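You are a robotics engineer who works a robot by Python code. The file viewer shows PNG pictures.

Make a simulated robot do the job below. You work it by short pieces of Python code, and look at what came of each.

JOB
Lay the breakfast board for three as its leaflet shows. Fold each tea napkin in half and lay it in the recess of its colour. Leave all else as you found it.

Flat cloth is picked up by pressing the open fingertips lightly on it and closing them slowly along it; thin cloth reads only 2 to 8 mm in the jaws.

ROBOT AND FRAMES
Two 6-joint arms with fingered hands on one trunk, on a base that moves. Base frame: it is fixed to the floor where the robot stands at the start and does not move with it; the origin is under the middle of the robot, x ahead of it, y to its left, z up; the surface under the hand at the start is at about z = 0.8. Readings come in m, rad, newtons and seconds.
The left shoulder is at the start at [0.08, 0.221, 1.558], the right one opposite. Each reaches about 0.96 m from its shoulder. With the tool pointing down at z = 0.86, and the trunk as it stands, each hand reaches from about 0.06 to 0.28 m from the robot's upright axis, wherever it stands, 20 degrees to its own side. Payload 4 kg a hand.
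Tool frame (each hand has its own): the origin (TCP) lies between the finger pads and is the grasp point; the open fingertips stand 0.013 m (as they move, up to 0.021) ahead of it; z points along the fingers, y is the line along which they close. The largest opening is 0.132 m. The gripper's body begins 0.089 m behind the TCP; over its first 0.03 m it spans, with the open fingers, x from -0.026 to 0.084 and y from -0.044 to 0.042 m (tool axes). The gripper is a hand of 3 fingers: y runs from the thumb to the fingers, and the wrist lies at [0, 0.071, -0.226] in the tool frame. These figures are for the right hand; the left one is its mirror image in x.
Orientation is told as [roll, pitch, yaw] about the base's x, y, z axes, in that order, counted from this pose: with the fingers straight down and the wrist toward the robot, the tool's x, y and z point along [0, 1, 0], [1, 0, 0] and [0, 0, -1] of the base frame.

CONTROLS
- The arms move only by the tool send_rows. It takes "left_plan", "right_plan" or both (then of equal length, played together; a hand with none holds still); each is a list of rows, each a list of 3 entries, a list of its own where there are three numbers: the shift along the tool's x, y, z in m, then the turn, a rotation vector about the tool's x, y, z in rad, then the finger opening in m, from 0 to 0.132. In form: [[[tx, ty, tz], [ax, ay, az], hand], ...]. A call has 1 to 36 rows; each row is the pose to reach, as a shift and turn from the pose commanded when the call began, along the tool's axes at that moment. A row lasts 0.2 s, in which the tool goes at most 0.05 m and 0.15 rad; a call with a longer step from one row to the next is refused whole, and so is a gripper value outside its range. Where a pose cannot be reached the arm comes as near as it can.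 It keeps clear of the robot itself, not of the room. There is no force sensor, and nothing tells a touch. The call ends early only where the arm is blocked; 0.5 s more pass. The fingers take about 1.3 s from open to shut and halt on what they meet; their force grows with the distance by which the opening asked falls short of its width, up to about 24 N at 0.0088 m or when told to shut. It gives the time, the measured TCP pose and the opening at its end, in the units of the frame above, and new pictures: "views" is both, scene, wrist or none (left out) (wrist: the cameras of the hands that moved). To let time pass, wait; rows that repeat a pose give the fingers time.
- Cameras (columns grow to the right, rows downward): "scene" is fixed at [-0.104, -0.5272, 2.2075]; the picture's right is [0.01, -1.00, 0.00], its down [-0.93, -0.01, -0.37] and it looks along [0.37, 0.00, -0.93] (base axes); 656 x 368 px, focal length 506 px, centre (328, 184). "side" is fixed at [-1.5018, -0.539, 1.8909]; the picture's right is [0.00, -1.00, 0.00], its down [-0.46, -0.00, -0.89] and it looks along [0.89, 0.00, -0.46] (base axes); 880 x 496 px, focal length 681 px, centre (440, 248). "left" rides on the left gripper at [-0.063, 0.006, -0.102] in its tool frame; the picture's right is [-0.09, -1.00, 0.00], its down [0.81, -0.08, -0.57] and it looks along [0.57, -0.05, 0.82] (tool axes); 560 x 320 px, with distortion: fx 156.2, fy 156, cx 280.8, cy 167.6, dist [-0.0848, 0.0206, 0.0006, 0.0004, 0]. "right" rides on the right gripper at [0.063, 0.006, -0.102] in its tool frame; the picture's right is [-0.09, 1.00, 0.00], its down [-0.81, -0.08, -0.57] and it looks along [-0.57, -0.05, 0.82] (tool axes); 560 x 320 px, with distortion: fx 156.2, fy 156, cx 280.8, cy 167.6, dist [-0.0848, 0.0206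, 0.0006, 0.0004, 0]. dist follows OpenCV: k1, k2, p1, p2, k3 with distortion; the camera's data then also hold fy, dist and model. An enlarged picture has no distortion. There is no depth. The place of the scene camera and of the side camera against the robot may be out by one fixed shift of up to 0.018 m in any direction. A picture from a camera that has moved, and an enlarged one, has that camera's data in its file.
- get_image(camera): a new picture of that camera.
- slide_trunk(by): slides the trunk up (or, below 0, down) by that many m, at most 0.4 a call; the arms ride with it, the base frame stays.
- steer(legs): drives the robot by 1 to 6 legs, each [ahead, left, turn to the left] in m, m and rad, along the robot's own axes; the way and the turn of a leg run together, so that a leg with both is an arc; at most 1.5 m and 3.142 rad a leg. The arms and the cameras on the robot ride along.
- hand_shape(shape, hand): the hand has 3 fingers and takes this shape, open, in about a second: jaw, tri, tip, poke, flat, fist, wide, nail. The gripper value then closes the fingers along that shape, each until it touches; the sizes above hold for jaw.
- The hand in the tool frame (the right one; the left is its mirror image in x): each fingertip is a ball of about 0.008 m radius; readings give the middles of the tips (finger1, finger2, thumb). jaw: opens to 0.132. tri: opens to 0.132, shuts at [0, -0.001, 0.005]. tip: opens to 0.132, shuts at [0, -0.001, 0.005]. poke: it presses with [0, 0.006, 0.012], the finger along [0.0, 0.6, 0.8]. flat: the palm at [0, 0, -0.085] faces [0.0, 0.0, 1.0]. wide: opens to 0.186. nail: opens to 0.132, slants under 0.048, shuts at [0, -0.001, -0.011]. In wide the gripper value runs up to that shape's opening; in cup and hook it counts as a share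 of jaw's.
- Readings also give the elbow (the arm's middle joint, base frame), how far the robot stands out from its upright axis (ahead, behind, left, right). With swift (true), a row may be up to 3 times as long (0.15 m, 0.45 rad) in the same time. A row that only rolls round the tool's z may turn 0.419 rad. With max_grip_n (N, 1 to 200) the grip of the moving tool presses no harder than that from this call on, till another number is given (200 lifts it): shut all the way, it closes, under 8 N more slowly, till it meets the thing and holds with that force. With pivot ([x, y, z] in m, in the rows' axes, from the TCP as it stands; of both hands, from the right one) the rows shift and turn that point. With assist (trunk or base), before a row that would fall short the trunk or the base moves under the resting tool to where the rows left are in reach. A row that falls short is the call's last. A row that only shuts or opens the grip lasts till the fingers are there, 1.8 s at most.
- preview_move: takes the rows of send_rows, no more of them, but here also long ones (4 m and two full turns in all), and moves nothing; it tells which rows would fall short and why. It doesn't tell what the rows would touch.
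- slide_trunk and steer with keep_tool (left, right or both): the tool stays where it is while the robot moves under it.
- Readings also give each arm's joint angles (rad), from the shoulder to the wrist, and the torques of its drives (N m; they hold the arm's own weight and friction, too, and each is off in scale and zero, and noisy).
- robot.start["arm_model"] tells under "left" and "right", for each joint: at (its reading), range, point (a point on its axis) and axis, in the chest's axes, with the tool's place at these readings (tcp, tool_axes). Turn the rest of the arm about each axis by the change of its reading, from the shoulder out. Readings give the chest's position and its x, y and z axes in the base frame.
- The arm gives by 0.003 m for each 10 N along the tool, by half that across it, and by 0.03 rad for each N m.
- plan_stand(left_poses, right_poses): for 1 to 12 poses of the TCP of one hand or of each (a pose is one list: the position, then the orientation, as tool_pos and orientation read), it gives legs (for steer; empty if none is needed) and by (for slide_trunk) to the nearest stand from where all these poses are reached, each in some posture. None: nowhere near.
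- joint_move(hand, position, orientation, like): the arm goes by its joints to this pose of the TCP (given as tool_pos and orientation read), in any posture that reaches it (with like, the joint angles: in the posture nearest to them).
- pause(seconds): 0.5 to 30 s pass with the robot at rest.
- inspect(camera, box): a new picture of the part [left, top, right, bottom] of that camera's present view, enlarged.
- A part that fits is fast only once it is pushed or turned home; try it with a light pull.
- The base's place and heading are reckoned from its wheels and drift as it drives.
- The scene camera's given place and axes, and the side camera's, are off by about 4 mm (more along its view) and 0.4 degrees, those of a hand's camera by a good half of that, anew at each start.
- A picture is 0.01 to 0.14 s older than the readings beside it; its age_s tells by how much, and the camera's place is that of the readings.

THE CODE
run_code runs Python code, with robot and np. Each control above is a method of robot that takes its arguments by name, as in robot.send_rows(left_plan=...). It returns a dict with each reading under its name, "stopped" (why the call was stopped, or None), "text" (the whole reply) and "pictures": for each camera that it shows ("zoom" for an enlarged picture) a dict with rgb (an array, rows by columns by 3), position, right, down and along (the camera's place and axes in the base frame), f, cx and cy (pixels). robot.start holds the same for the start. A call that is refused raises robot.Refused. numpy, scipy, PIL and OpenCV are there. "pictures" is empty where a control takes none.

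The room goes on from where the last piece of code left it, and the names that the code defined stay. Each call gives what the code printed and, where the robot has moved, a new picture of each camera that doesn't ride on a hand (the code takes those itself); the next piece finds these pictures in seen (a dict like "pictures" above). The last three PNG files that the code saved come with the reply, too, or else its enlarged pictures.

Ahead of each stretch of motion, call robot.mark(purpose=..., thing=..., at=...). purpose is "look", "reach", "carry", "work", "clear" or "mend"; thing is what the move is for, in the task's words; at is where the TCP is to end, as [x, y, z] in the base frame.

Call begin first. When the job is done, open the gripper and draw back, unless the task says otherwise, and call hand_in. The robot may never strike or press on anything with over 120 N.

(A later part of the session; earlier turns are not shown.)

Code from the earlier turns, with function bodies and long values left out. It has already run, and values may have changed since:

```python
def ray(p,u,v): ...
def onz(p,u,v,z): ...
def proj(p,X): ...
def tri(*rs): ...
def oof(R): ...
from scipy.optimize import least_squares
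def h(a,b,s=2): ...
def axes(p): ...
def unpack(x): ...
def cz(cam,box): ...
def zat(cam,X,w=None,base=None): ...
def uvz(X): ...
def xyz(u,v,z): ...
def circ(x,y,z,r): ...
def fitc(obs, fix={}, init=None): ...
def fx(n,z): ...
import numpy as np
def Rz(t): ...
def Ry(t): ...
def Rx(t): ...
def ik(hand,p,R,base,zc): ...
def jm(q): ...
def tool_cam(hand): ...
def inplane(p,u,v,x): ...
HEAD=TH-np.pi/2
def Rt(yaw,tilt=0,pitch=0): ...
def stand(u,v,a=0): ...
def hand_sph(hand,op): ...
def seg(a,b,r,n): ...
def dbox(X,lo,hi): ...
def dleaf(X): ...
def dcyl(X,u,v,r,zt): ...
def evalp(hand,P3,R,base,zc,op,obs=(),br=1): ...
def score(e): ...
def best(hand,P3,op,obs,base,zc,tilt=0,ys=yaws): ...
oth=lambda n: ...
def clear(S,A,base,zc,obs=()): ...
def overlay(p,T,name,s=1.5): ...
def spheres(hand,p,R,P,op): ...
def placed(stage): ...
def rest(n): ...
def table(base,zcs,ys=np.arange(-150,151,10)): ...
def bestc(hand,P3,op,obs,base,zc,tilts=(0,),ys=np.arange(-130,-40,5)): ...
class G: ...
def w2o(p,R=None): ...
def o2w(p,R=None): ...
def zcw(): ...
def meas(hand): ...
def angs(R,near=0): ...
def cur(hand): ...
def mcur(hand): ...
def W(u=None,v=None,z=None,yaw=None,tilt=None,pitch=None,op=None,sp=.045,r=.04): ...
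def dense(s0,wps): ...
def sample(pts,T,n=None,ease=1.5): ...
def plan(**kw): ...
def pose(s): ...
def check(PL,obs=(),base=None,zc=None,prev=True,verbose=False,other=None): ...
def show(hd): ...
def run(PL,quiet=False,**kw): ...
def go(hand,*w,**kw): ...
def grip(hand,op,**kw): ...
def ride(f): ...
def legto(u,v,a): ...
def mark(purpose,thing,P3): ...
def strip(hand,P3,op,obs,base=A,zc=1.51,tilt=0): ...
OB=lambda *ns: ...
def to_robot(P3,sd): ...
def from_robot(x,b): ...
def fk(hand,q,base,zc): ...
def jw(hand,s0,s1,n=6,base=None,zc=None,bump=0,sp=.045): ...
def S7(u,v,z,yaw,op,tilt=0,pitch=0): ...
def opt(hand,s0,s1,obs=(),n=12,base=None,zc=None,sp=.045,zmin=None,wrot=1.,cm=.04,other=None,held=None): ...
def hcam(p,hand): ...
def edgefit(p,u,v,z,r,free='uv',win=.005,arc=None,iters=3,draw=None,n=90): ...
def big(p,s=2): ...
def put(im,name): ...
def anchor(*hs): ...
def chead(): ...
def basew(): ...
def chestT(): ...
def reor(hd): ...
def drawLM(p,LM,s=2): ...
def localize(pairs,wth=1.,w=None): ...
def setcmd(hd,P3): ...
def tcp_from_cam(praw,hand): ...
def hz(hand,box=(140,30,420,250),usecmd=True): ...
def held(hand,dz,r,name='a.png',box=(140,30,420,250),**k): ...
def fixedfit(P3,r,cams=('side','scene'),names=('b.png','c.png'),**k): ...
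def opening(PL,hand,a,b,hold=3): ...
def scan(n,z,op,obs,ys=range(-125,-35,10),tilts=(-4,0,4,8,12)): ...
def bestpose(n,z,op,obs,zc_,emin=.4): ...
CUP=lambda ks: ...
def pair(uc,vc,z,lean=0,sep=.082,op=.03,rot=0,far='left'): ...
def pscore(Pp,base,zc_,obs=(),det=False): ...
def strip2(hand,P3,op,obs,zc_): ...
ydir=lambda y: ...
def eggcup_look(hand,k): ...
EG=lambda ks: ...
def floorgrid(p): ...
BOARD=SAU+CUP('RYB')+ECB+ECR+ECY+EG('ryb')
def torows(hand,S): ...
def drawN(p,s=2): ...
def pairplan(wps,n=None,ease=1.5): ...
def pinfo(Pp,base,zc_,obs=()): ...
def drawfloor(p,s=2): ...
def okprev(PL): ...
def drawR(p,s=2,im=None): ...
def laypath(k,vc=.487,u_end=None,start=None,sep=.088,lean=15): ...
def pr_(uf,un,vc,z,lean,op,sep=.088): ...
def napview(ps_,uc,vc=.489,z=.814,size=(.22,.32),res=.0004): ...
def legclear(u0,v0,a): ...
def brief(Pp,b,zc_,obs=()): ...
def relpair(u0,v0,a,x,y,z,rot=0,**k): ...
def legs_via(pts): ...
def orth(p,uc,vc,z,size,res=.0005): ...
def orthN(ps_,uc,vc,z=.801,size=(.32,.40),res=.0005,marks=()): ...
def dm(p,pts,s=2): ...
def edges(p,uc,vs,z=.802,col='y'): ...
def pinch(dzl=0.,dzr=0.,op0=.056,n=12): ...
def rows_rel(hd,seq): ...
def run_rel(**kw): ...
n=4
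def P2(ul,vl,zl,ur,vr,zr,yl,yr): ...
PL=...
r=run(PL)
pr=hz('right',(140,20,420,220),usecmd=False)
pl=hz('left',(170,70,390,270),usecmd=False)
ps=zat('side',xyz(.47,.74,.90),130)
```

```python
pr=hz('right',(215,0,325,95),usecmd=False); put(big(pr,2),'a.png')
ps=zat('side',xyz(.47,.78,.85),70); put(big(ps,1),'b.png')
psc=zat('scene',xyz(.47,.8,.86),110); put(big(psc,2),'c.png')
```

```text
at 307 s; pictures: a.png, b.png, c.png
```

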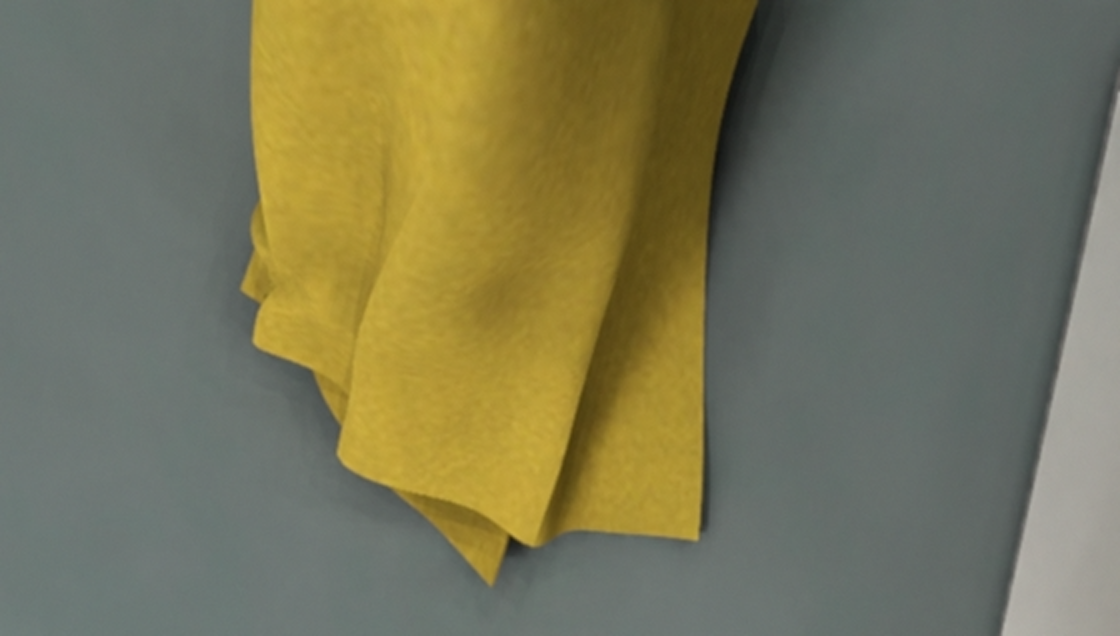

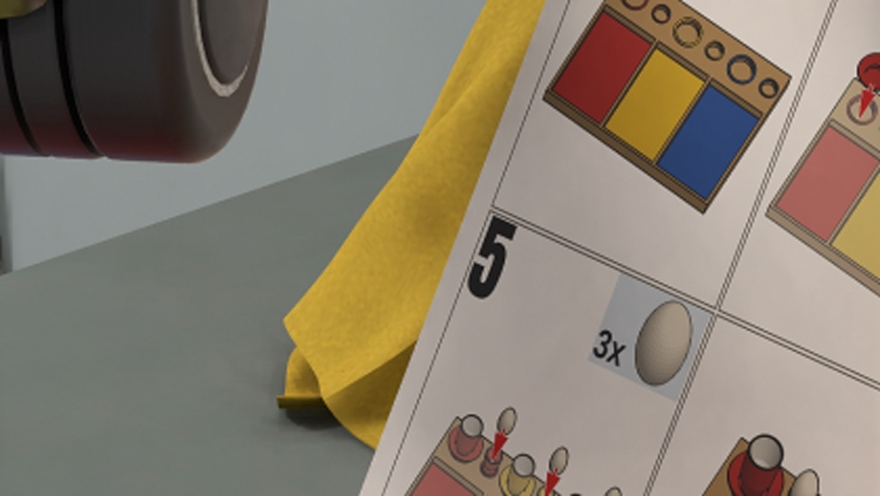

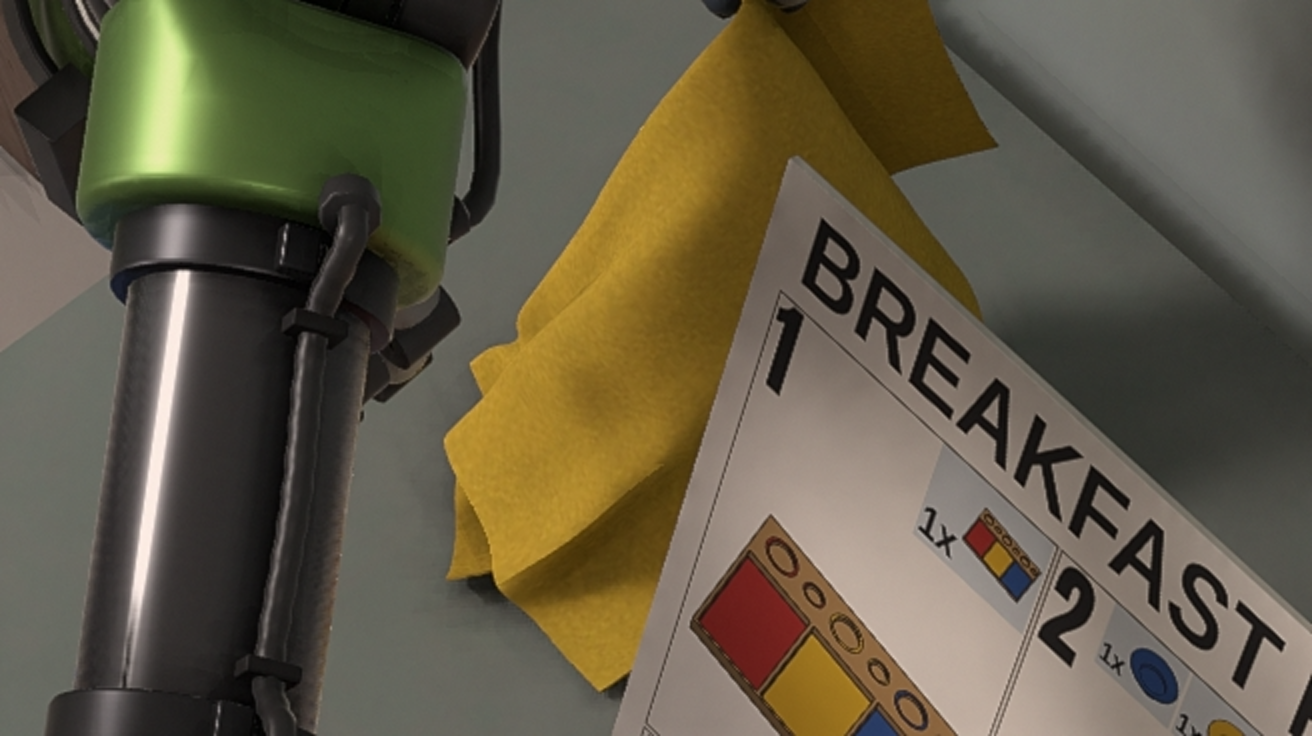

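```python
pts={'Rcorner':((699,540),None,(600,692)),'crest2':((535,546),(325,400),(497,584)),'crest1':((338,455),(284,320),(444,441)),'Lcorner?':((492,586),(277,408),(447,579)),'crest0':((254,345),None,(471,364))}
Q={}
for k,(a,b,c) in pts.items():
    rs=[ray(pr,*h(*a)),ray(psc,*h(*c))]+([ray(ps,*b)] if b else [])
    X,e=tri(*rs); Q[k]=uvz(X); print(k,uvz(X),np.round(e,4))
for a,b in [('Rcorner','crest2'),('crest2','crest1'),('crest1','crest0'),('crest0','Lcorner?')]: print(a,b,np.linalg.norm(Q[a]-Q[b]))
F=np.array([.4754,.8628,.96])
for k in Q: print(k,np.linalg.norm(Q[k]-F))
print(uvz(onz(pr,*h(241,291),.802)))
```

```text
Rcorner [0.4405 0.7383 0.8025] [0.001 0.001]
crest2 [0.4819 0.7386 0.8106] [0.0014 0.0005 0.0009]
crest1 [0.5259 0.7576 0.8164] [0.0014 0.0015 0.001 ]
Lcorner? [0.4944 0.7299 0.8073] [0.0017 0.0011 0.001 ]
crest0 [0.5426 0.7792 0.8121] [0.0012 0.0012]
Rcorner crest2 0.04220188431053744
crest2 crest1 0.04824328572825997
crest1 crest0 0.027609730427502414
crest0 Lcorner? 0.0691441322763402
Rcorner 0.20378288962258065
crest2 0.19438951203098667
crest1 0.1850813738374662
Lcorner? 0.20332002431746107
crest0 0.1827073431135045
[0.5472 0.7886 0.802 ]
at 307 s; pictures: none, as the robot has not moved
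```

```python
def axes(yaw,tilt,pitch):
    R=Rt(yaw,tilt,pitch); o=uvz([0,0,0]); return [np.round(uvz(R[:,i])-o,2) for i in range(3)]
for a in [(0,0,0),(0,45,0),(0,0,30),(90,45,0),(0,45,30)]: print(a,axes(*a))
for hd in ('left','right'): print(hd,[(j['range']) for j in robot.start['arm_model'][hd]['joints']] if 'joints' in robot.start['arm_model'][hd] else robot.start['arm_model'][hd])
```

```text
(0, 0, 0) [array([ 1., -0.,  0.]), array([0., 1., 0.]), array([ 0.,  0., -1.])]
(0, 45, 0) [array([ 0.71, -0.  ,  0.71]), array([0., 1., 0.]), array([ 0.71,  0.  , -0.71])]
(0, 0, 30) [array([ 1., -0.,  0.]), array([ 0.  ,  0.87, -0.5 ]), array([-0.  , -0.5 , -0.87])]
(90, 45, 0) [array([ 0.  , -0.71,  0.71]), array([1., 0., 0.]), array([-0.  , -0.71, -0.71])]
(0, 45, 30) [array([ 0.71, -0.  ,  0.71]), array([ 0.35,  0.87, -0.35]), array([ 0.61, -0.5 , -0.61])]
(hand, P3, R, base, zc, op, obs=(), br=1)
(hand, s0, s1, obs=(), n=12, base=None, zc=None, sp=0.045, zmin=None, wrot=1.0, cm=0.04, other=None, held=None)
left {'at': [-0.49934, 0.83584, 0.0, 0.48468, 0.33423, -1.93382, 0.51924], 'range': [[-1.8675, 1.8675], [-1.15192, 2.16421], [0.0, 0.0], [0.03491, 2.56563], [-2.86234, 2.86234], [-2.00713, 2.00713], [-3.00197, 3.00197]], 'point': [[0.0741, 0.2223, 0.1038], [0.0745, 0.2222, 0.0002], [0.148, 0.1822, -0.0749], [0.3418, 0.0766, -0.222], [0.4269, 0.0303, -0.2856], [0.6249, -0.0777, -0.3424], [0.5802, -0.0777, -0.3963]], 'axis': [[-0.0035, 0.0009, 1.0], [-0.4789, -0.8779, -0.0009], [0.0, 0.0, 0.0], [-0.4789, -0.8779, -0.0009], [-0.8514, 0.4642, 0.2443], [-0.3821, -0.8679, 0.3173], [0.6383, 0.0004, 0.7698]], 'slides': [False, False, False, False, False, False, False], 'tcp': [0.5555, -0.0778, -0.5684], 'tool_axes': [[0.0002, 1.0, -0.0007], [1.0, -0.0002, 0.0058], [0.0058, -0.0007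, -1.0]]}
right {'at': [0.0, 0.67701, 0.0, 0.64996, 0.0, -2.02266, 0.0], 'range': [[-1.8675, 1.8675], [-1.15192, 2.16421], [0.0, 0.0], [0.03491, 2.56563], [-2.86234, 2.86234], [-2.00713, 2.00713], [-3.00197, 3.00197]], 'point': [[0.0741, -0.2194, 0.1042], [0.0745, -0.2194, 0.0006], [0.1453, -0.2195, -0.0868], [0.34, -0.2197, -0.267], [0.4372, -0.2198, -0.3299], [0.6631, -0.2198, -0.3852], [0.6184, -0.2199, -0.4391]], 'axis': [[0.0035, -0.0009, -1.0], [-0.0001, -1.0, 0.0009], [0.0, 0.0, 0.0], [-0.0001, -1.0, 0.0009], [0.9713, -0.0003, -0.238], [0.0, -1.0, 0.001], [-0.6383, -0.0007, -0.7698]], 'slides': [False, False, False, False, False, False, False], 'tcp': [0.5937, -0.22, -0.6113], 'tool_axes': [[0.0001, 1.0, -0.001], [1.0, -0.0001, 0.0058], [0.0058, -0.001, -1.0]]}
at 307 s; pictures: none, as the robot has not moved
```

```python
from scipy.spatial.transform import Rotation as Rot
def ytp(psi,phi,theta):
    """curtain frame: yaw psi, pitch phi about the curtain's horizontal axis (+: wrists away), lean theta (+: wrist toward -u)"""
    R=Rt(psi,0,phi)@Rot.from_rotvec([0,np.radians(theta),0]).as_matrix()
    o=least_squares(lambda a:(Rt(*a)-R).ravel(),[psi,theta*.9,phi]); return o.x
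print(ytp(0,0,45),ytp(0,-30,45))
B=stand(-.376,.03,0)
for zc_ in (1.468,):
  for (v,z) in [(.40,1.06),(.48,1.06),(.58,1.06),(.48,.95),(.57,.84),(.42,.84)]:
    print('v',v,'z',z)
    for phi in (-50,-30,-15,0,15):
        s=''
        for th in (0,20,35,50,65,80):
            a=ytp(0,phi,-th); e=evalp('left',[-.376+.05,v,z],Rt(*a),B,zc_,.008,BOARD)
            s+='   -- ' if e is None else ' %4d '%(1000*score(e))
        print('   phi',phi,s)
```

```text
[ 0. 45. -0.] [ 26.5651  37.7612 -39.2315]
v 0.4 z 1.06
   phi -50    -9    16    29    20   -15   -46 
   phi -30  -126   -87   -72   -73   -81   -93 
   phi -15  -189  -153  -131  -118  -114  -115 
   phi 0  -225  -189  -163  -144  -131  -124 
   phi 15  -240  -203  -176  -153  -135  -122 
v 0.48 z 1.06
   phi -50    -9    26    28    11   -12   -37 
   phi -30  -122   -93   -78   -72   -74   -82 
   phi -15  -181  -151  -130  -114  -106  -105 
   phi 0  -219  -186  -161  -139  -124  -116 
   phi 15  -240  -203  -176  -151  -131  -116 
v 0.58 z 1.06
   phi -50     2    24    26    17     1   -18 
   phi -30  -100   -79   -66   -58   -57   -63 
   phi -15  -153  -131  -112   -97   -89   -87 
   phi 0  -187  -164  -143  -124  -110  -103 
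   phi 15  -203  -182  -161  -140  -122  -110 
v 0.48 z 0.95
   phi -50    50    50    34    28    48    20 
   phi -30   -25     0     4    -3   -17   -32 
   phi -15   -93   -70   -60   -56   -58   -64 
   phi 0  -141  -120  -105   -95   -89   -88 
   phi 15  -172  -152  -135  -120  -110  -104 
v 0.57 z 0.84
   phi -50    48    48    44    17   -11    -- 
   phi -30    50    50    50    34    -2    -- 
   phi -15    20    31    37    37    --    -- 
   phi 0    -7    -3     8    35    --    -- 
   phi 15    --    --    --    --    --    -- 
v 0.42 z 0.84
   phi -50    50    50    45    17   -11   -41 
   phi -30    48    45    33    30    -4   -43 
   phi -15    -3    17    19    11    -6   -48 
   phi 0   -61   -44   -37   -35   -35   -63 
   phi 15   -99   -85   -75   -67   -60    --
at 307 s; pictures: none, as the robot has not moved
```

```python
B0=stand(.307,.03,0)
for (x,y) in [(.42,.12),(.42,.05),(.36,.10)]:
  print('x,y',x,y)
  for yaw in (25,40,55,70):
    s=''
    for tl in (-40,-55,-70,-85):
        F=np.array([.307+y,.03+x,1.07]); d=np.array([-np.cos(np.radians(yaw)),np.sin(np.radians(yaw)),0])
        e=evalp('left',F,Rt(yaw,tl,0),B0,1.468,.008,())
        s+='  L%4d'%(1000*score(e))
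    for tr in (15,0,-20):
        C=F+.1*d+[0,0,-.06]
        Pp={'left':S7(*F,yaw,.008,-65,0),'right':S7(*C,yaw-180,.05,tr,0)}
        e=evalp('right',C,Rt(yaw-180,tr,0),B0,1.468,.05,()); o=pinfo(Pp,B0,1.468)
        s+='  R%4d aa%s'%(1000*score(e),'--' if o is None else int(o[1]*1000))
    print('  yaw',yaw,s)
```

```text
x,y 0.42 0.12
  yaw 25   L-113  L -90  L -76  L -69  R  -1 aa17  R   0 aa45  R  -2 aa79
  yaw 40   L -54  L -25  L  -7  L   0  R  -3 aa17  R  -2 aa45  R  -4 aa79
  yaw 55   L  12  L   2  L -14  L -22  R  50 aa17  R  50 aa45  R  50 aa79
  yaw 70   L  20  L   5  L -11  L -20  R  50 aa17  R  50 aa45  R  50 aa79
x,y 0.42 0.05
  yaw 25   L -66  L -37  L -18  L  -8  R -39 aa17  R -41 aa45  R -36 aa79
  yaw 40   L  -2  L  23  L  14  L  10  R  37 aa17  R  37 aa45  R  29 aa79
  yaw 55   L  31  L  28  L  19  L  14  R  50 aa17  R  50 aa45  R  50 aa79
  yaw 70   L  43  L  50  L  50  L  50  R  50 aa17  R  50 aa45  R  50 aa79
x,y 0.36 0.1
  yaw 25   L-106  L -88  L -78  L -74  R  13 aa17  R  13 aa45  R   2 aa79
  yaw 40   L -44  L -20  L -21  L -28  R -18 aa17  R -13 aa45  R -12 aa79
  yaw 55   L  14  L -12  L -38  L -51  R  39 aa17  R  50 aa45  R  50 aa79
  yaw 70   L   4  L  11  L -12  L -27  R  46 aa17  R  50 aa45  R  50 aa79
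at 307 s; pictures: none, as the robot has not moved
```

```python
pl=hz('left',(220,60,360,190),usecmd=False); put(big(pl,2),'a.png')
pl0=hz('left',(170,70,390,270),usecmd=False)
for px in [(597,53),(621,42)]:
    X,e=tri(ray(pl0,*h(*px)),ray(psc,*h(997,147))); print(px,uvz(X),e)
b=basew(); bu,bv=uvz([b[0],b[1],0])[:2]; ba=np.degrees(b[2]-HEAD); B=stand(bu,bv,ba)
for (x,y) in [(.42,.14),(.46,.14),(.46,.12),(.5,.14)]:
  for yaw in (65,75,85):
    print(x,y,yaw,[int(1000*score(evalp('left',[bu+y,bv+x,1.075],Rt(yaw,tl,0),B,zcw(),.008,()))) for tl in (-25,-35,-45,-55,-70)])
```

```text
(597, 53) [0.4666 0.91   0.8592] [0.005016825261782656, 0.005016825261782573]
(621, 42) [0.4612 0.9119 0.863 ] [0.0004434138524004723, 0.0004434138524005311]
0.42 0.14 65 [-17, 21, 7, -7, -28]
0.42 0.14 75 [21, 19, 10, -2, -21]
0.42 0.14 85 [29, 20, 18, 18, 12]
0.46 0.14 65 [-14, 24, 22, 8, -7]
0.46 0.14 75 [22, 32, 17, 9, -4]
0.46 0.14 85 [48, 27, 23, 21, 17]
0.46 0.12 65 [-3, 37, 22, 12, 0]
0.46 0.12 75 [33, 32, 22, 17, 8]
0.46 0.12 85 [47, 30, 31, 33, 35]
0.5 0.14 65 [-9, 28, 47, 25, 7]
0.5 0.14 75 [25, 50, 31, 17, 7]
0.5 0.14 85 [50, 44, 26, 23, 20]
at 307 s; pictures: a.png
```

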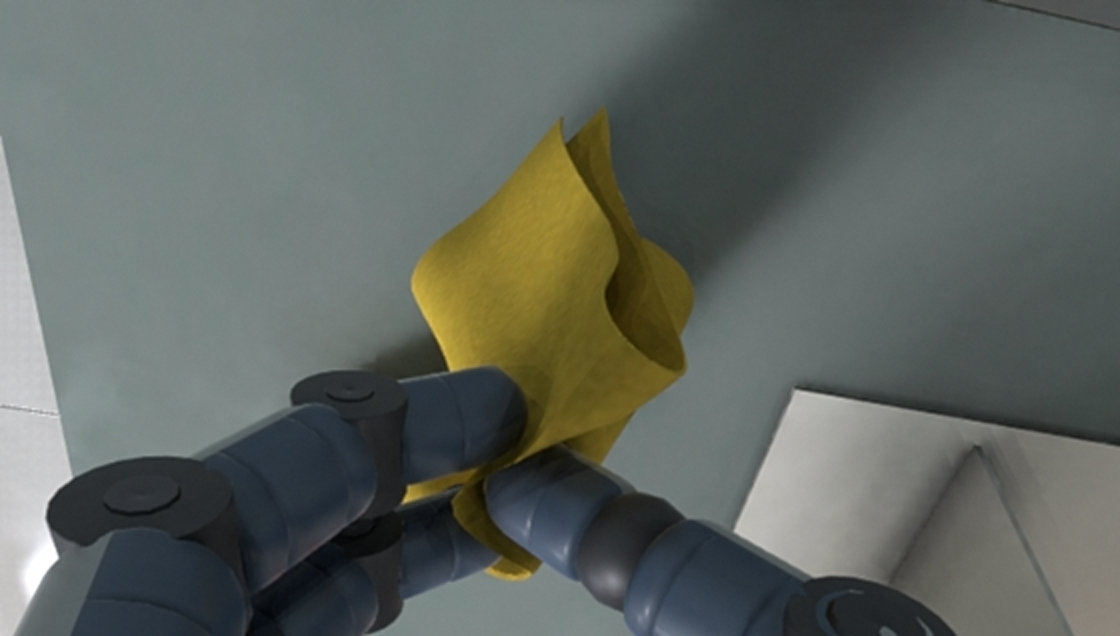

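```python
anchor(); print(cur('left'),cur('right'))
PL=plan(left=[W(.462,.80,1.035,85,-15,0,0,sp=.025,r=.04),W(.44,.71,1.078,73,-40,0,0,sp=.03)],
        right=[W(.40,.65,1.0,-95,0,0,.02,sp=.035,r=.04),W(.29,.62,1.07,-108,0,0,.05,sp=.035)])
check(PL,verbose=True)
```

```text
[ 0.4754  0.8628  0.9647 94.5     0.      0.      0.    ] [  0.4608   0.6961   0.9695 -85.5      0.       0.       0.    ]
1 [ 0.474  0.858  0.971 93.704 -1.258  0.     0.   ] [ 0.04  0.44  1.4   0.71 -1.74  1.76] {'wall': 30, 'leaf': 93, 'table': 185, 'col': 158, 'obj': 1000}
2 [ 0.471  0.843  0.987 91.513 -4.716  0.     0.   ] [ 0.03  0.37  1.54  0.72 -1.77  1.74] {'wall': 51, 'leaf': 83, 'table': 178, 'col': 147, 'obj': 1000}
3 [ 0.468  0.827  1.004 89.124 -8.489  0.     0.   ] [ 0.03  0.31  1.68  0.73 -1.81  1.72] {'wall': 74, 'leaf': 70, 'table': 168, 'col': 135, 'obj': 1000}
4 [  0.464   0.81    1.022  86.573 -12.723   0.      0.   ] [ 0.03  0.25  1.81  0.74 -1.83  1.69] {'wall': 100, 'leaf': 61, 'table': 159, 'col': 123, 'obj': 1000}
5 [  0.459   0.79    1.038  83.682 -18.023   0.      0.   ] [ 0.03  0.17  1.95  0.77 -1.83  1.64] {'wall': 131, 'leaf': 59, 'table': 150, 'col': 108, 'obj': 1000}
6 [  0.454   0.766   1.051  80.463 -24.453   0.      0.   ] [ 0.04  0.08  2.09  0.79 -1.82  1.56] {'wall': 168, 'leaf': 63, 'table': 141, 'col': 91, 'obj': 1000}
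7 [  0.448   0.741   1.063  77.146 -31.363   0.      0.   ] [ 0.05 -0.03  2.21  0.84 -1.78  1.45] {'wall': 206, 'leaf': 64, 'table': 136, 'col': 63, 'obj': 1000}
8 [  0.442   0.718   1.074  74.106 -37.697   0.      0.   ] [ 0.08 -0.14  2.31  0.89 -1.74  1.34] {'wall': 228, 'leaf': 74, 'table': 139, 'col': 38, 'obj': 1000}
9 [  0.44    0.71    1.078  73.    -40.      0.      0.   ] [ 0.09 -0.17  2.34  0.91 -1.72  1.29] {'wall': 236, 'leaf': 79, 'table': 142, 'col': 30, 'obj': 1000}
left 9 rows {'wall': (30, 1), 'leaf': (59, 5), 'table': (136, 7), 'col': (30, 9), 'obj': (1000, 1)} jm [1.78 0.98 0.23 1.95 0.17 1.25] |q6|min 1.72 dq 0.14
1 [  0.454   0.691   0.973 -86.605   0.      0.      0.002] [-0.66  0.3   1.61  0.56 -1.49  2.25] {'wall': 194, 'leaf': 63, 'table': 166, 'col': 84, 'obj': 1000}
2 [  0.434   0.676   0.983 -89.643   0.      0.      0.009] [-0.65  0.24  1.73  0.54 -1.51  2.31] {'wall': 208, 'leaf': 55, 'table': 157, 'col': 77, 'obj': 1000}
3 [  0.413   0.661   0.994 -92.92    0.      0.      0.016] [-0.64  0.18  1.85  0.52 -1.54  2.37] {'wall': 224, 'leaf': 54, 'table': 150, 'col': 71, 'obj': 1000}
4 [  0.39    0.649   1.007 -96.043   0.      0.      0.023] [-0.62  0.13  1.95  0.5  -1.57  2.43] {'wall': 236, 'leaf': 61, 'table': 145, 'col': 61, 'obj': 1000}
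5 [  0.367   0.641   1.021 -98.948   0.      0.      0.029] [-0.59  0.09  2.05  0.49 -1.62  2.47] {'wall': 245, 'leaf': 74, 'table': 142, 'col': 56, 'obj': 1000}
6 [   0.343    0.634    1.036 -101.733    0.       0.       0.036] [-0.55  0.05  2.13  0.49 -1.66  2.5 ] {'wall': 253, 'leaf': 72, 'table': 140, 'col': 53, 'obj': 1000}
7 [   0.319    0.628    1.051 -104.518    0.       0.       0.042] [-0.51  0.03  2.22  0.49 -1.71  2.53] {'wall': 260, 'leaf': 81, 'table': 138, 'col': 51, 'obj': 1000}
8 [   0.298    0.622    1.065 -107.072    0.       0.       0.048] [-0.46  0.01  2.29  0.49 -1.75  2.56] {'wall': 267, 'leaf': 96, 'table': 138, 'col': 50, 'obj': 1000}
9 [   0.29    0.62    1.07 -108.      0.      0.      0.05] [-0.45  0.    2.31  0.5  -1.77  2.57] {'wall': 270, 'leaf': 101, 'table': 137, 'col': 50, 'obj': 1000}
right 9 rows {'wall': (194, 1), 'leaf': (54, 3), 'table': (137, 9), 'col': (50, 9), 'obj': (1000, 1)} jm [1.21 1.15 0.25 2.3  0.24 0.43] |q6|min 1.49 dq 0.12
arm-arm 19 mm row 1
preview: every row is in reach
at 307 s; pictures: scene, side
```

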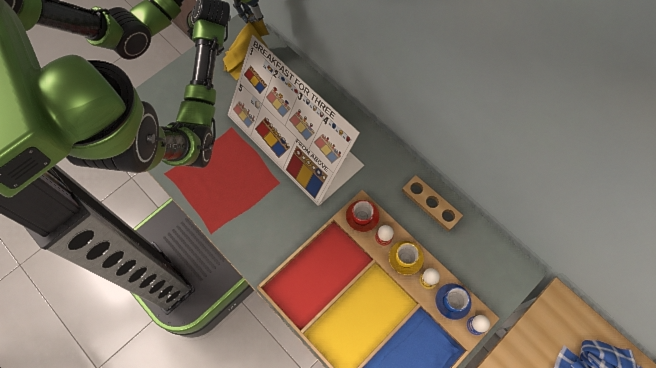

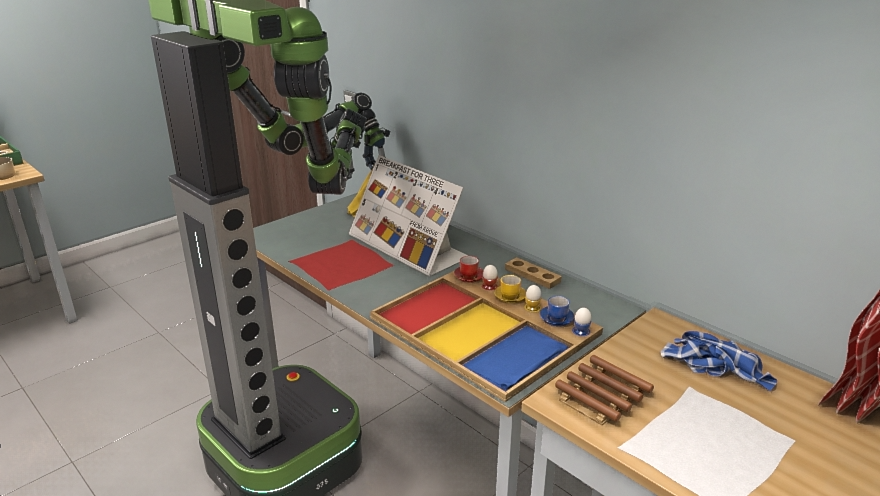

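```python
mark('mend','yellow tea napkin',(.44,.48,1.078))
r=run(PL)
lg=legs_via([(.30,.012,0)]); print(lg)
ride(lambda: robot.steer(legs=lg))
print(mcur('left'),mcur('right'))
pl=hz('left',(170,50,390,250),usecmd=False); put(big(pl,2),'a.png')
pr=hz('right',(0,0,400,230),usecmd=False); put(big(pr,2),'b.png')
ps=zat('side',xyz(.42,.5,.97),240); put(big(ps,2),'c.png')
```

```text
left meas [  0.4408   0.7097   1.0812  72.5176 -39.8204  -0.2238   0.0078] err [ 0.0008 -0.0003  0.0032 -0.4824  0.1796 -0.2238] 
   tips [[-0.0114, 0.0065, 0.0024], [0.0117, 0.0086, 0.0034], [-0.0003, -0.0037, -0.0007]] q [0.093, -0.171, 0.0, 2.346, 0.911, -1.733, 1.286] zc 1.4679
right meas [   0.2903    0.6209    1.0684 -107.8781   -0.3438    0.        0.0502] err [ 0.0003  0.0009 -0.0016  0.1219 -0.3438  0.    ] 
   tips [[0.0125, 0.0329, 0.0047], [-0.0125, 0.0336, 0.0054], [0.0, -0.0344, 0.0041]] q [-0.452, -0.002, 0.0, 2.311, 0.497, -1.759, 2.567] zc 1.4679
[[-0.22418844514569278, -0.005851278701589724, 0.0032971881939799497]]
stopped None base uv [0.3002 0.0063] a 0.08 zc 1.468
[  0.437    0.4799   1.0816  72.7653 -39.8773  -0.3733   0.0078] [   0.2856    0.3902    1.069  -107.5916   -0.2292    0.        0.0502]
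at 316 s; pictures: scene, side, a.png, b.png, c.png
```

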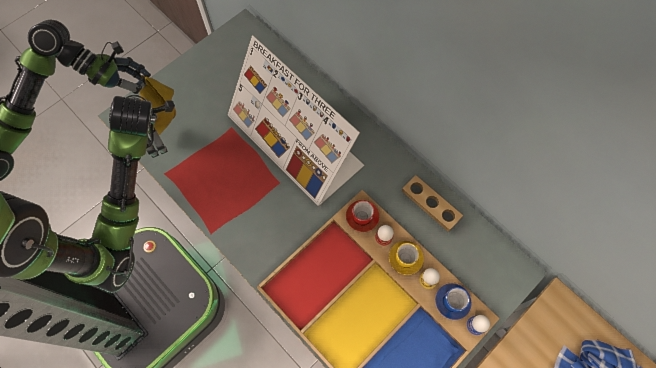

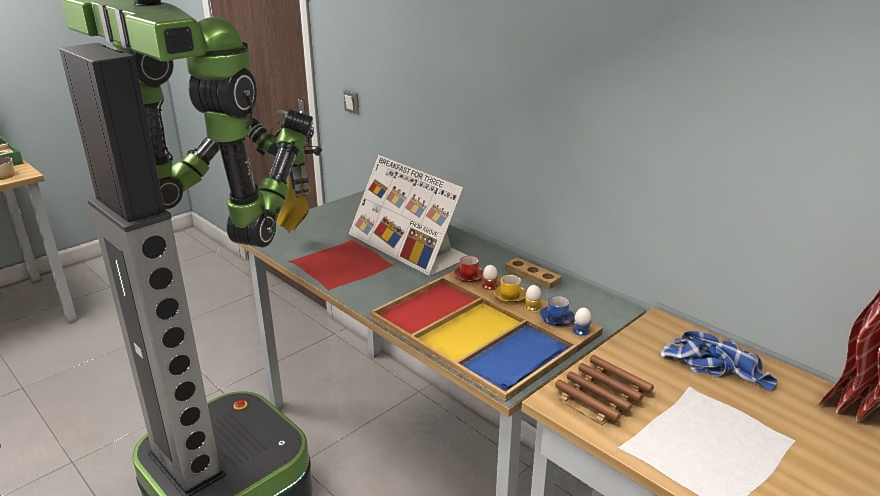

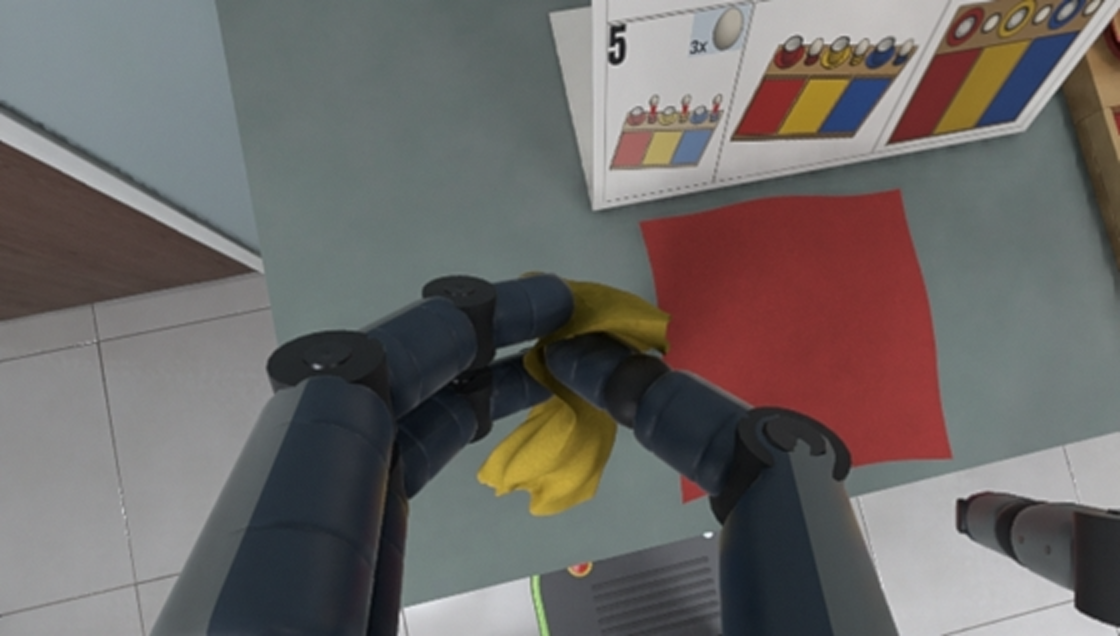

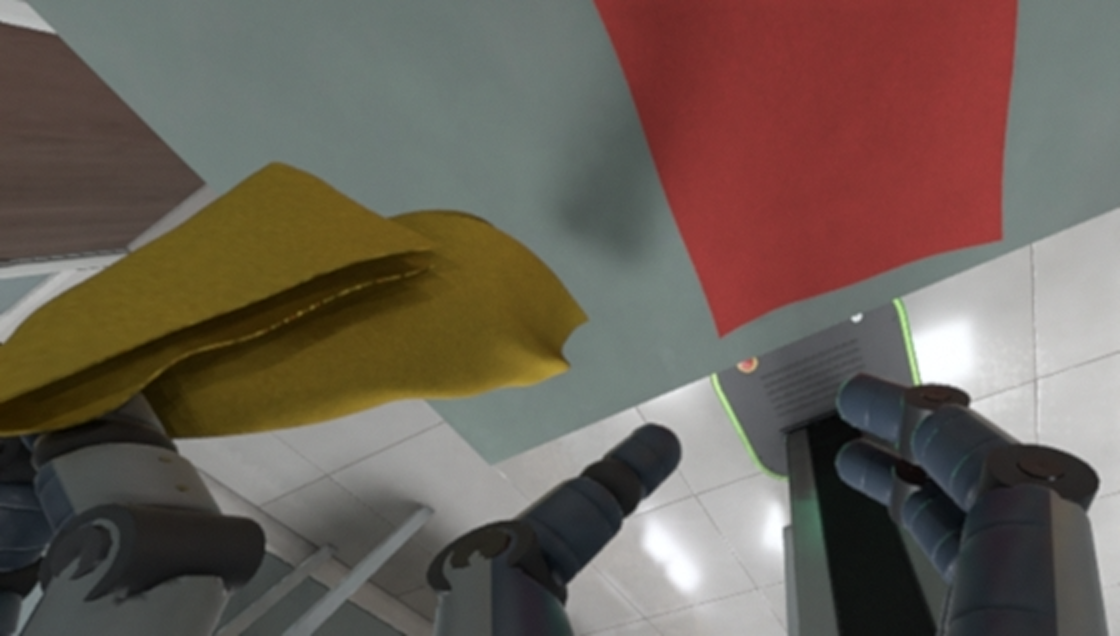

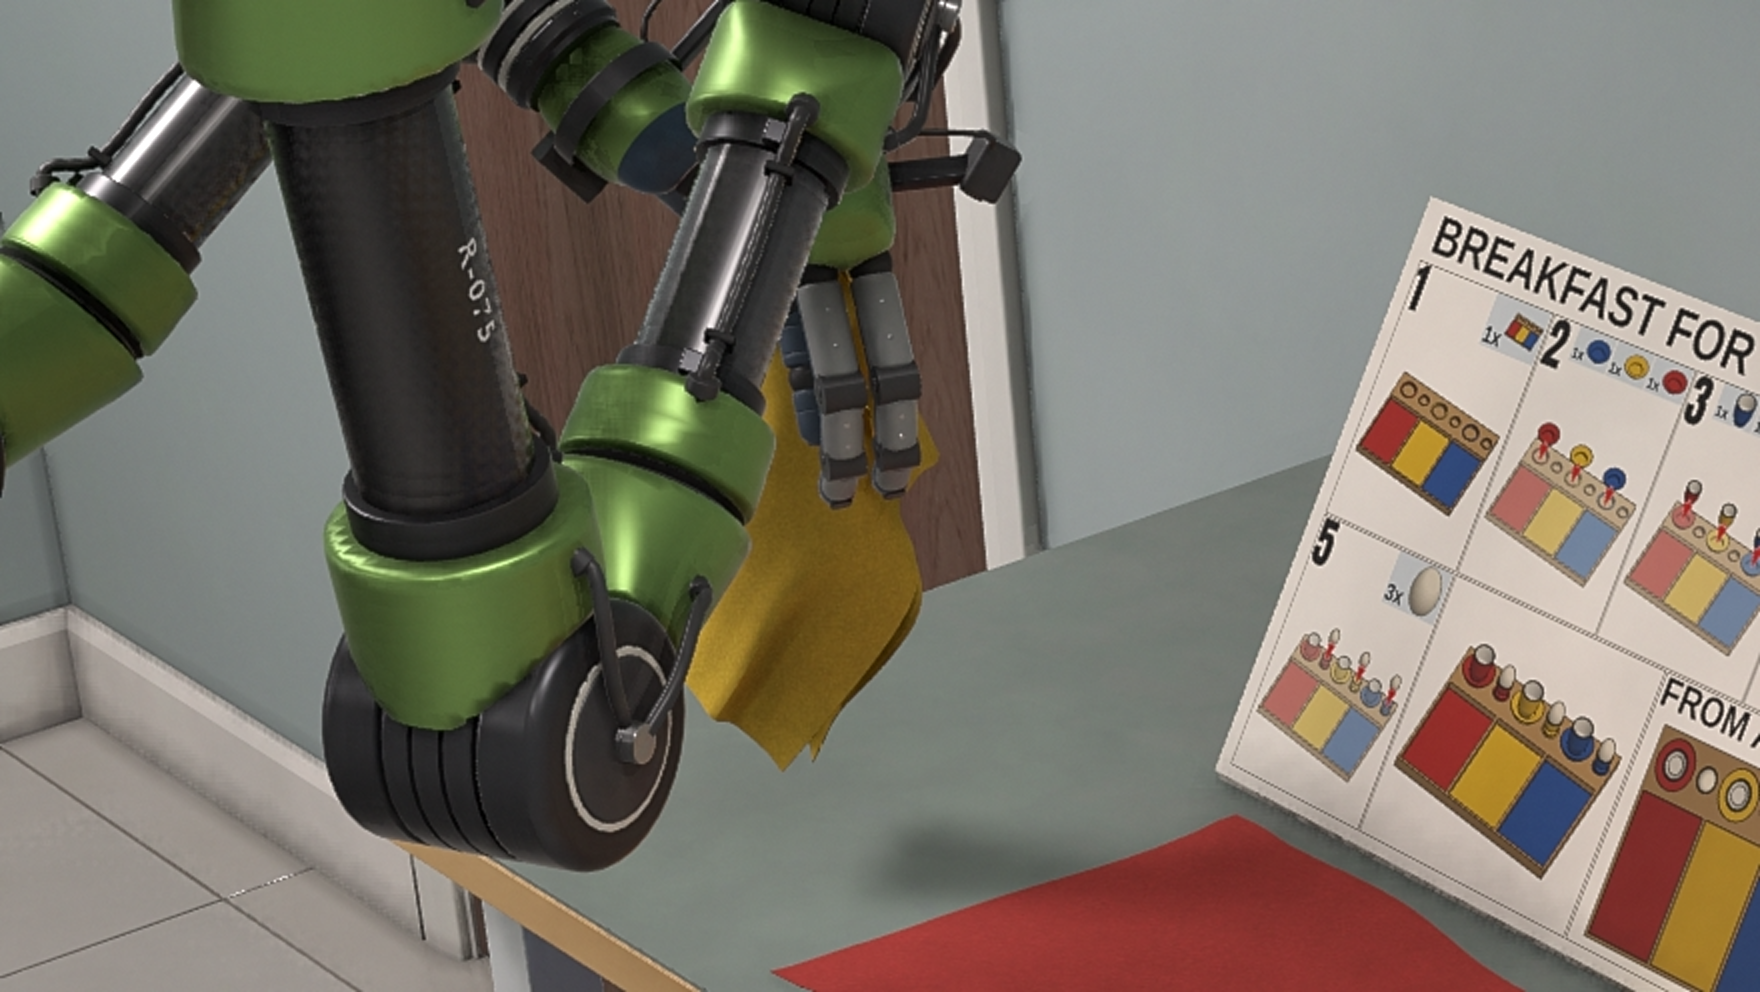

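```python
psc=zat('scene',xyz(.42,.48,.96),110); put(big(psc,2),'a.png')
ps=zat('side',xyz(.42,.48,.92),110); put(big(ps,2),'b.png')
pl=hz('left',(235,180,305,240),usecmd=False); put(big(pl,2),'c.png')
```

```text
at 317 s; pictures: a.png, b.png, c.png
```

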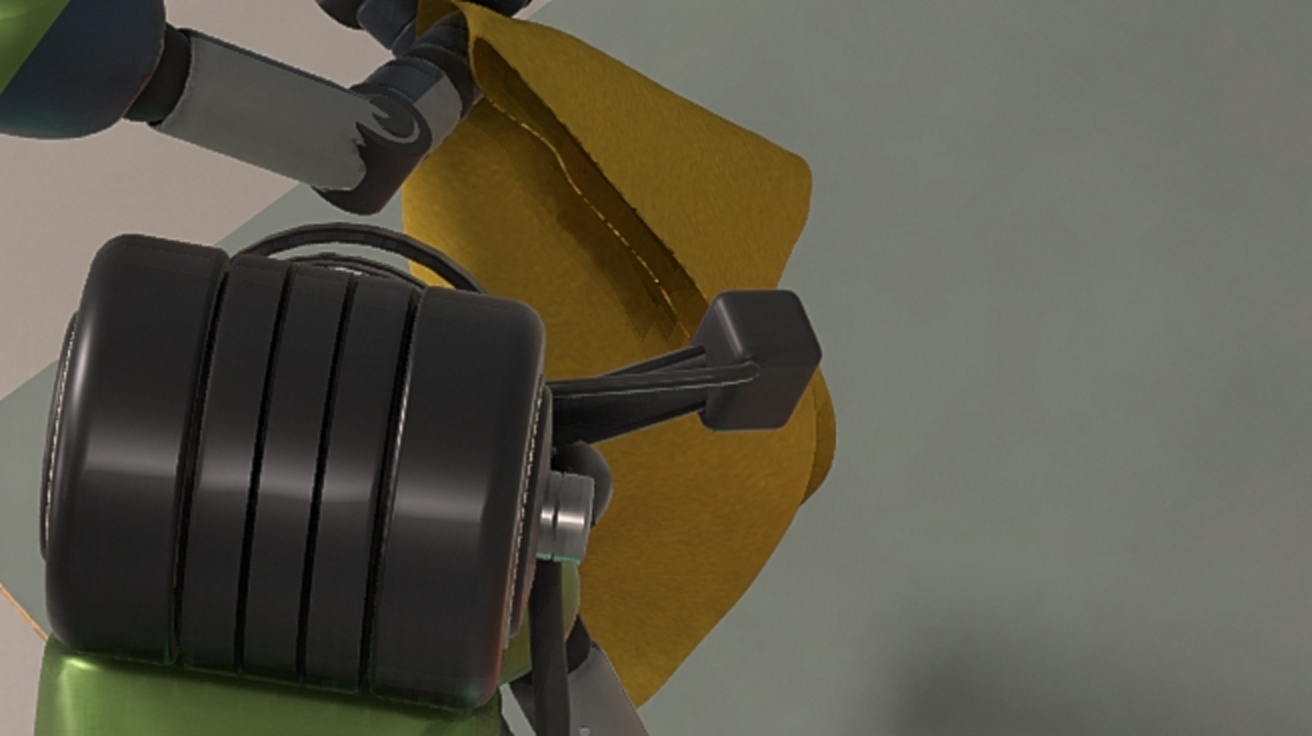

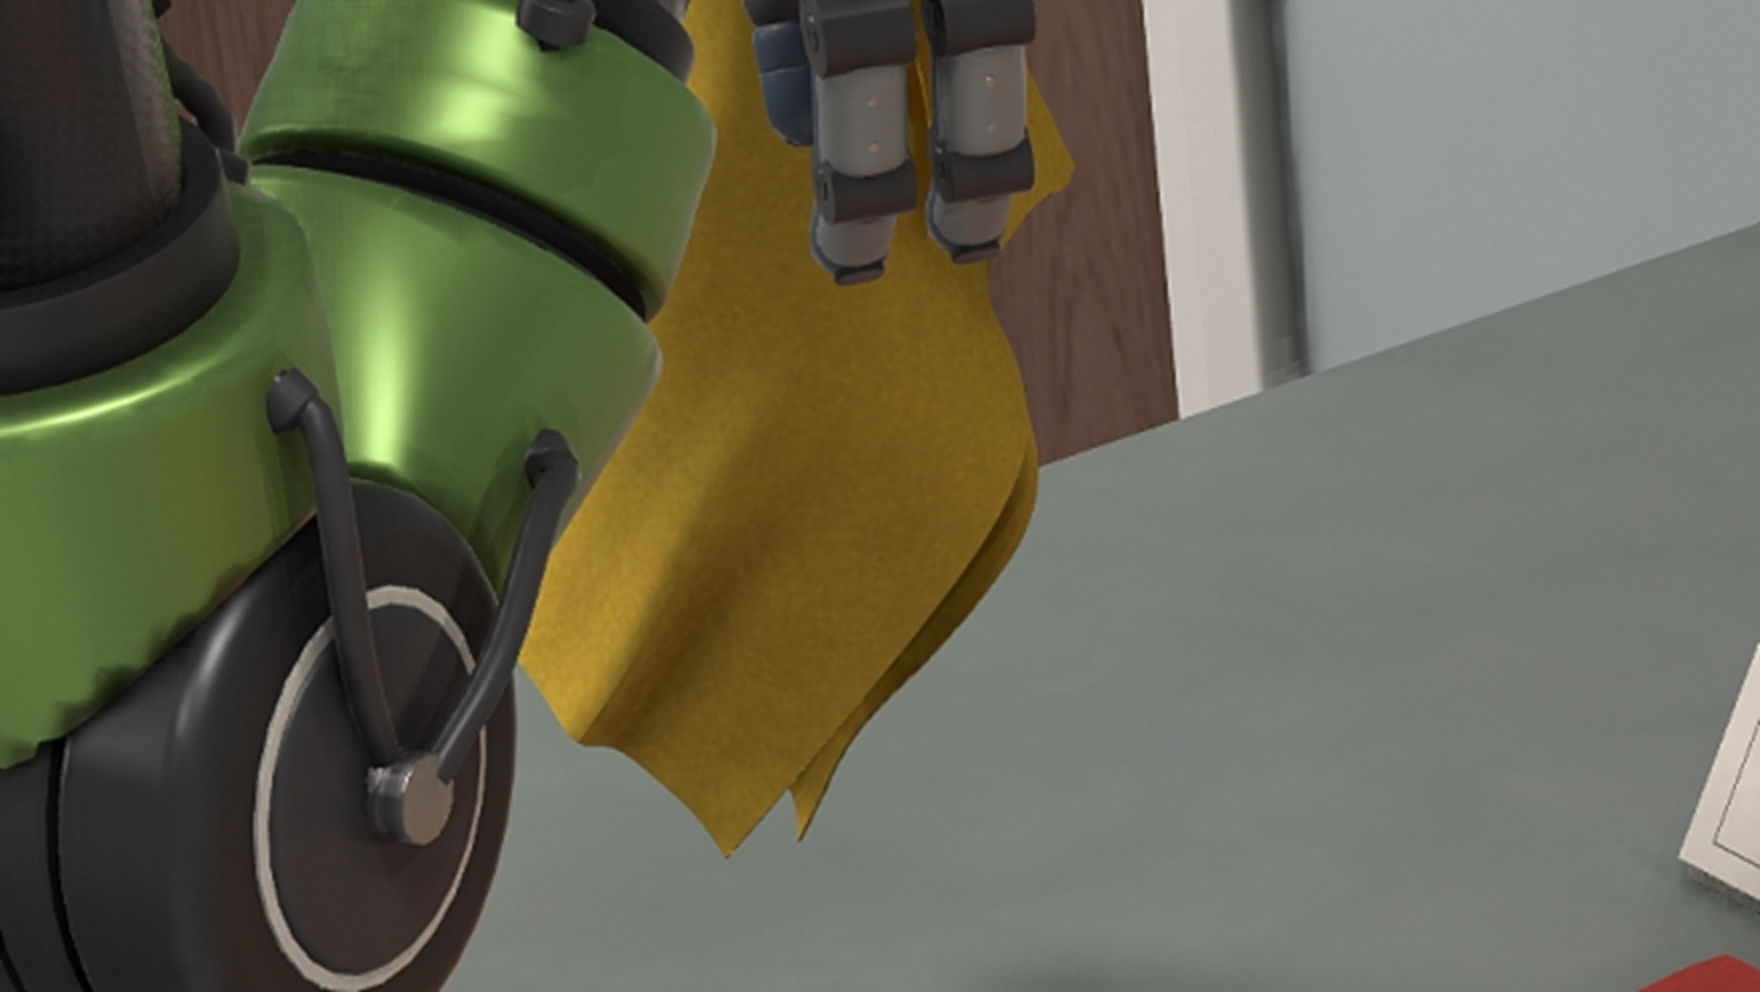

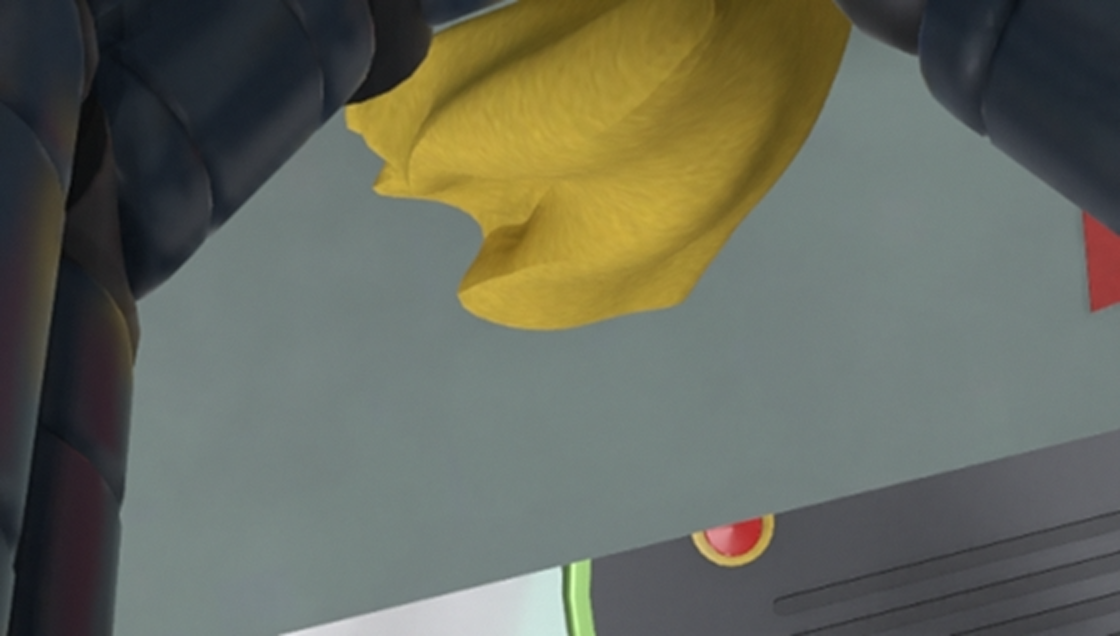

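```python
pr=hz('right',(60,20,230,150),usecmd=False); put(big(pr,2),'a.png')
prA=hz('right',(0,0,400,230),usecmd=False)
X,e=tri(ray(prA,*h(275,163)),ray(psc,*h(808,165))); print('flap knee',uvz(X),e)
X,e=tri(ray(prA,*h(587,320)),ray(ps,*h(728,856))); print('low corner',uvz(X),e)
for px in [(435,250),(432,266)]:
    o,d=ray(prA,*h(*px))
    for t in np.arange(.18,.3,.015):
        X=o+t*d; print(px,round(t,3),uvz(X),'dF %.3f'%np.linalg.norm(uvz(X)-[.437,.48,1.0816]),(proj(psc,X)*2).round(0),(proj(ps,X)*2).round(0))
```

```text
flap knee [0.4327 0.5362 0.976 ] [0.0024723112246883175, 0.0024723112246882485]
low corner [0.4199 0.4298 0.8543] [0.0011094077457075272, 0.0011094077457075907]
(435, 250) 0.18 [0.3638 0.4789 1.0292] dF 0.090 [715. 372.] [994. 105.]
(435, 250) 0.195 [0.3725 0.481  1.0172] dF 0.091 [715. 370.] [984. 145.]
(435, 250) 0.21 [0.3812 0.4832 1.0051] dF 0.095 [715. 368.] [974. 184.]
(435, 250) 0.225 [0.3899 0.4853 0.9931] dF 0.100 [715. 365.] [964. 223.]
(435, 250) 0.24 [0.3986 0.4875 0.981 ] dF 0.108 [715. 363.] [954. 262.]
(435, 250) 0.255 [0.4072 0.4897 0.969 ] dF 0.117 [715. 361.] [944. 300.]
(435, 250) 0.27 [0.4159 0.4918 0.957 ] dF 0.127 [715. 359.] [934. 338.]
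(435, 250) 0.285 [0.4246 0.494  0.9449] dF 0.138 [715. 357.] [924. 375.]
(432, 266) 0.18 [0.3671 0.4755 1.0311] dF 0.086 [691. 368.] [970.  96.]
(432, 266) 0.195 [0.3761 0.4774 1.0192] dF 0.087 [690. 365.] [958. 135.]
(432, 266) 0.21 [0.3851 0.4793 1.0073] dF 0.091 [688. 362.] [946. 174.]
(432, 266) 0.225 [0.394  0.4812 0.9954] dF 0.096 [687. 360.] [935. 213.]
(432, 266) 0.24 [0.403  0.4831 0.9836] dF 0.104 [685. 357.] [923. 250.]
(432, 266) 0.255 [0.4119 0.485  0.9717] dF 0.113 [684. 355.] [911. 288.]
(432, 266) 0.27 [0.4209 0.4869 0.9598] dF 0.123 [682. 352.] [900. 325.]
(432, 266) 0.285 [0.4299 0.4887 0.9479] dF 0.134 [681. 350.] [888. 362.]
at 317 s; pictures: a.png
```

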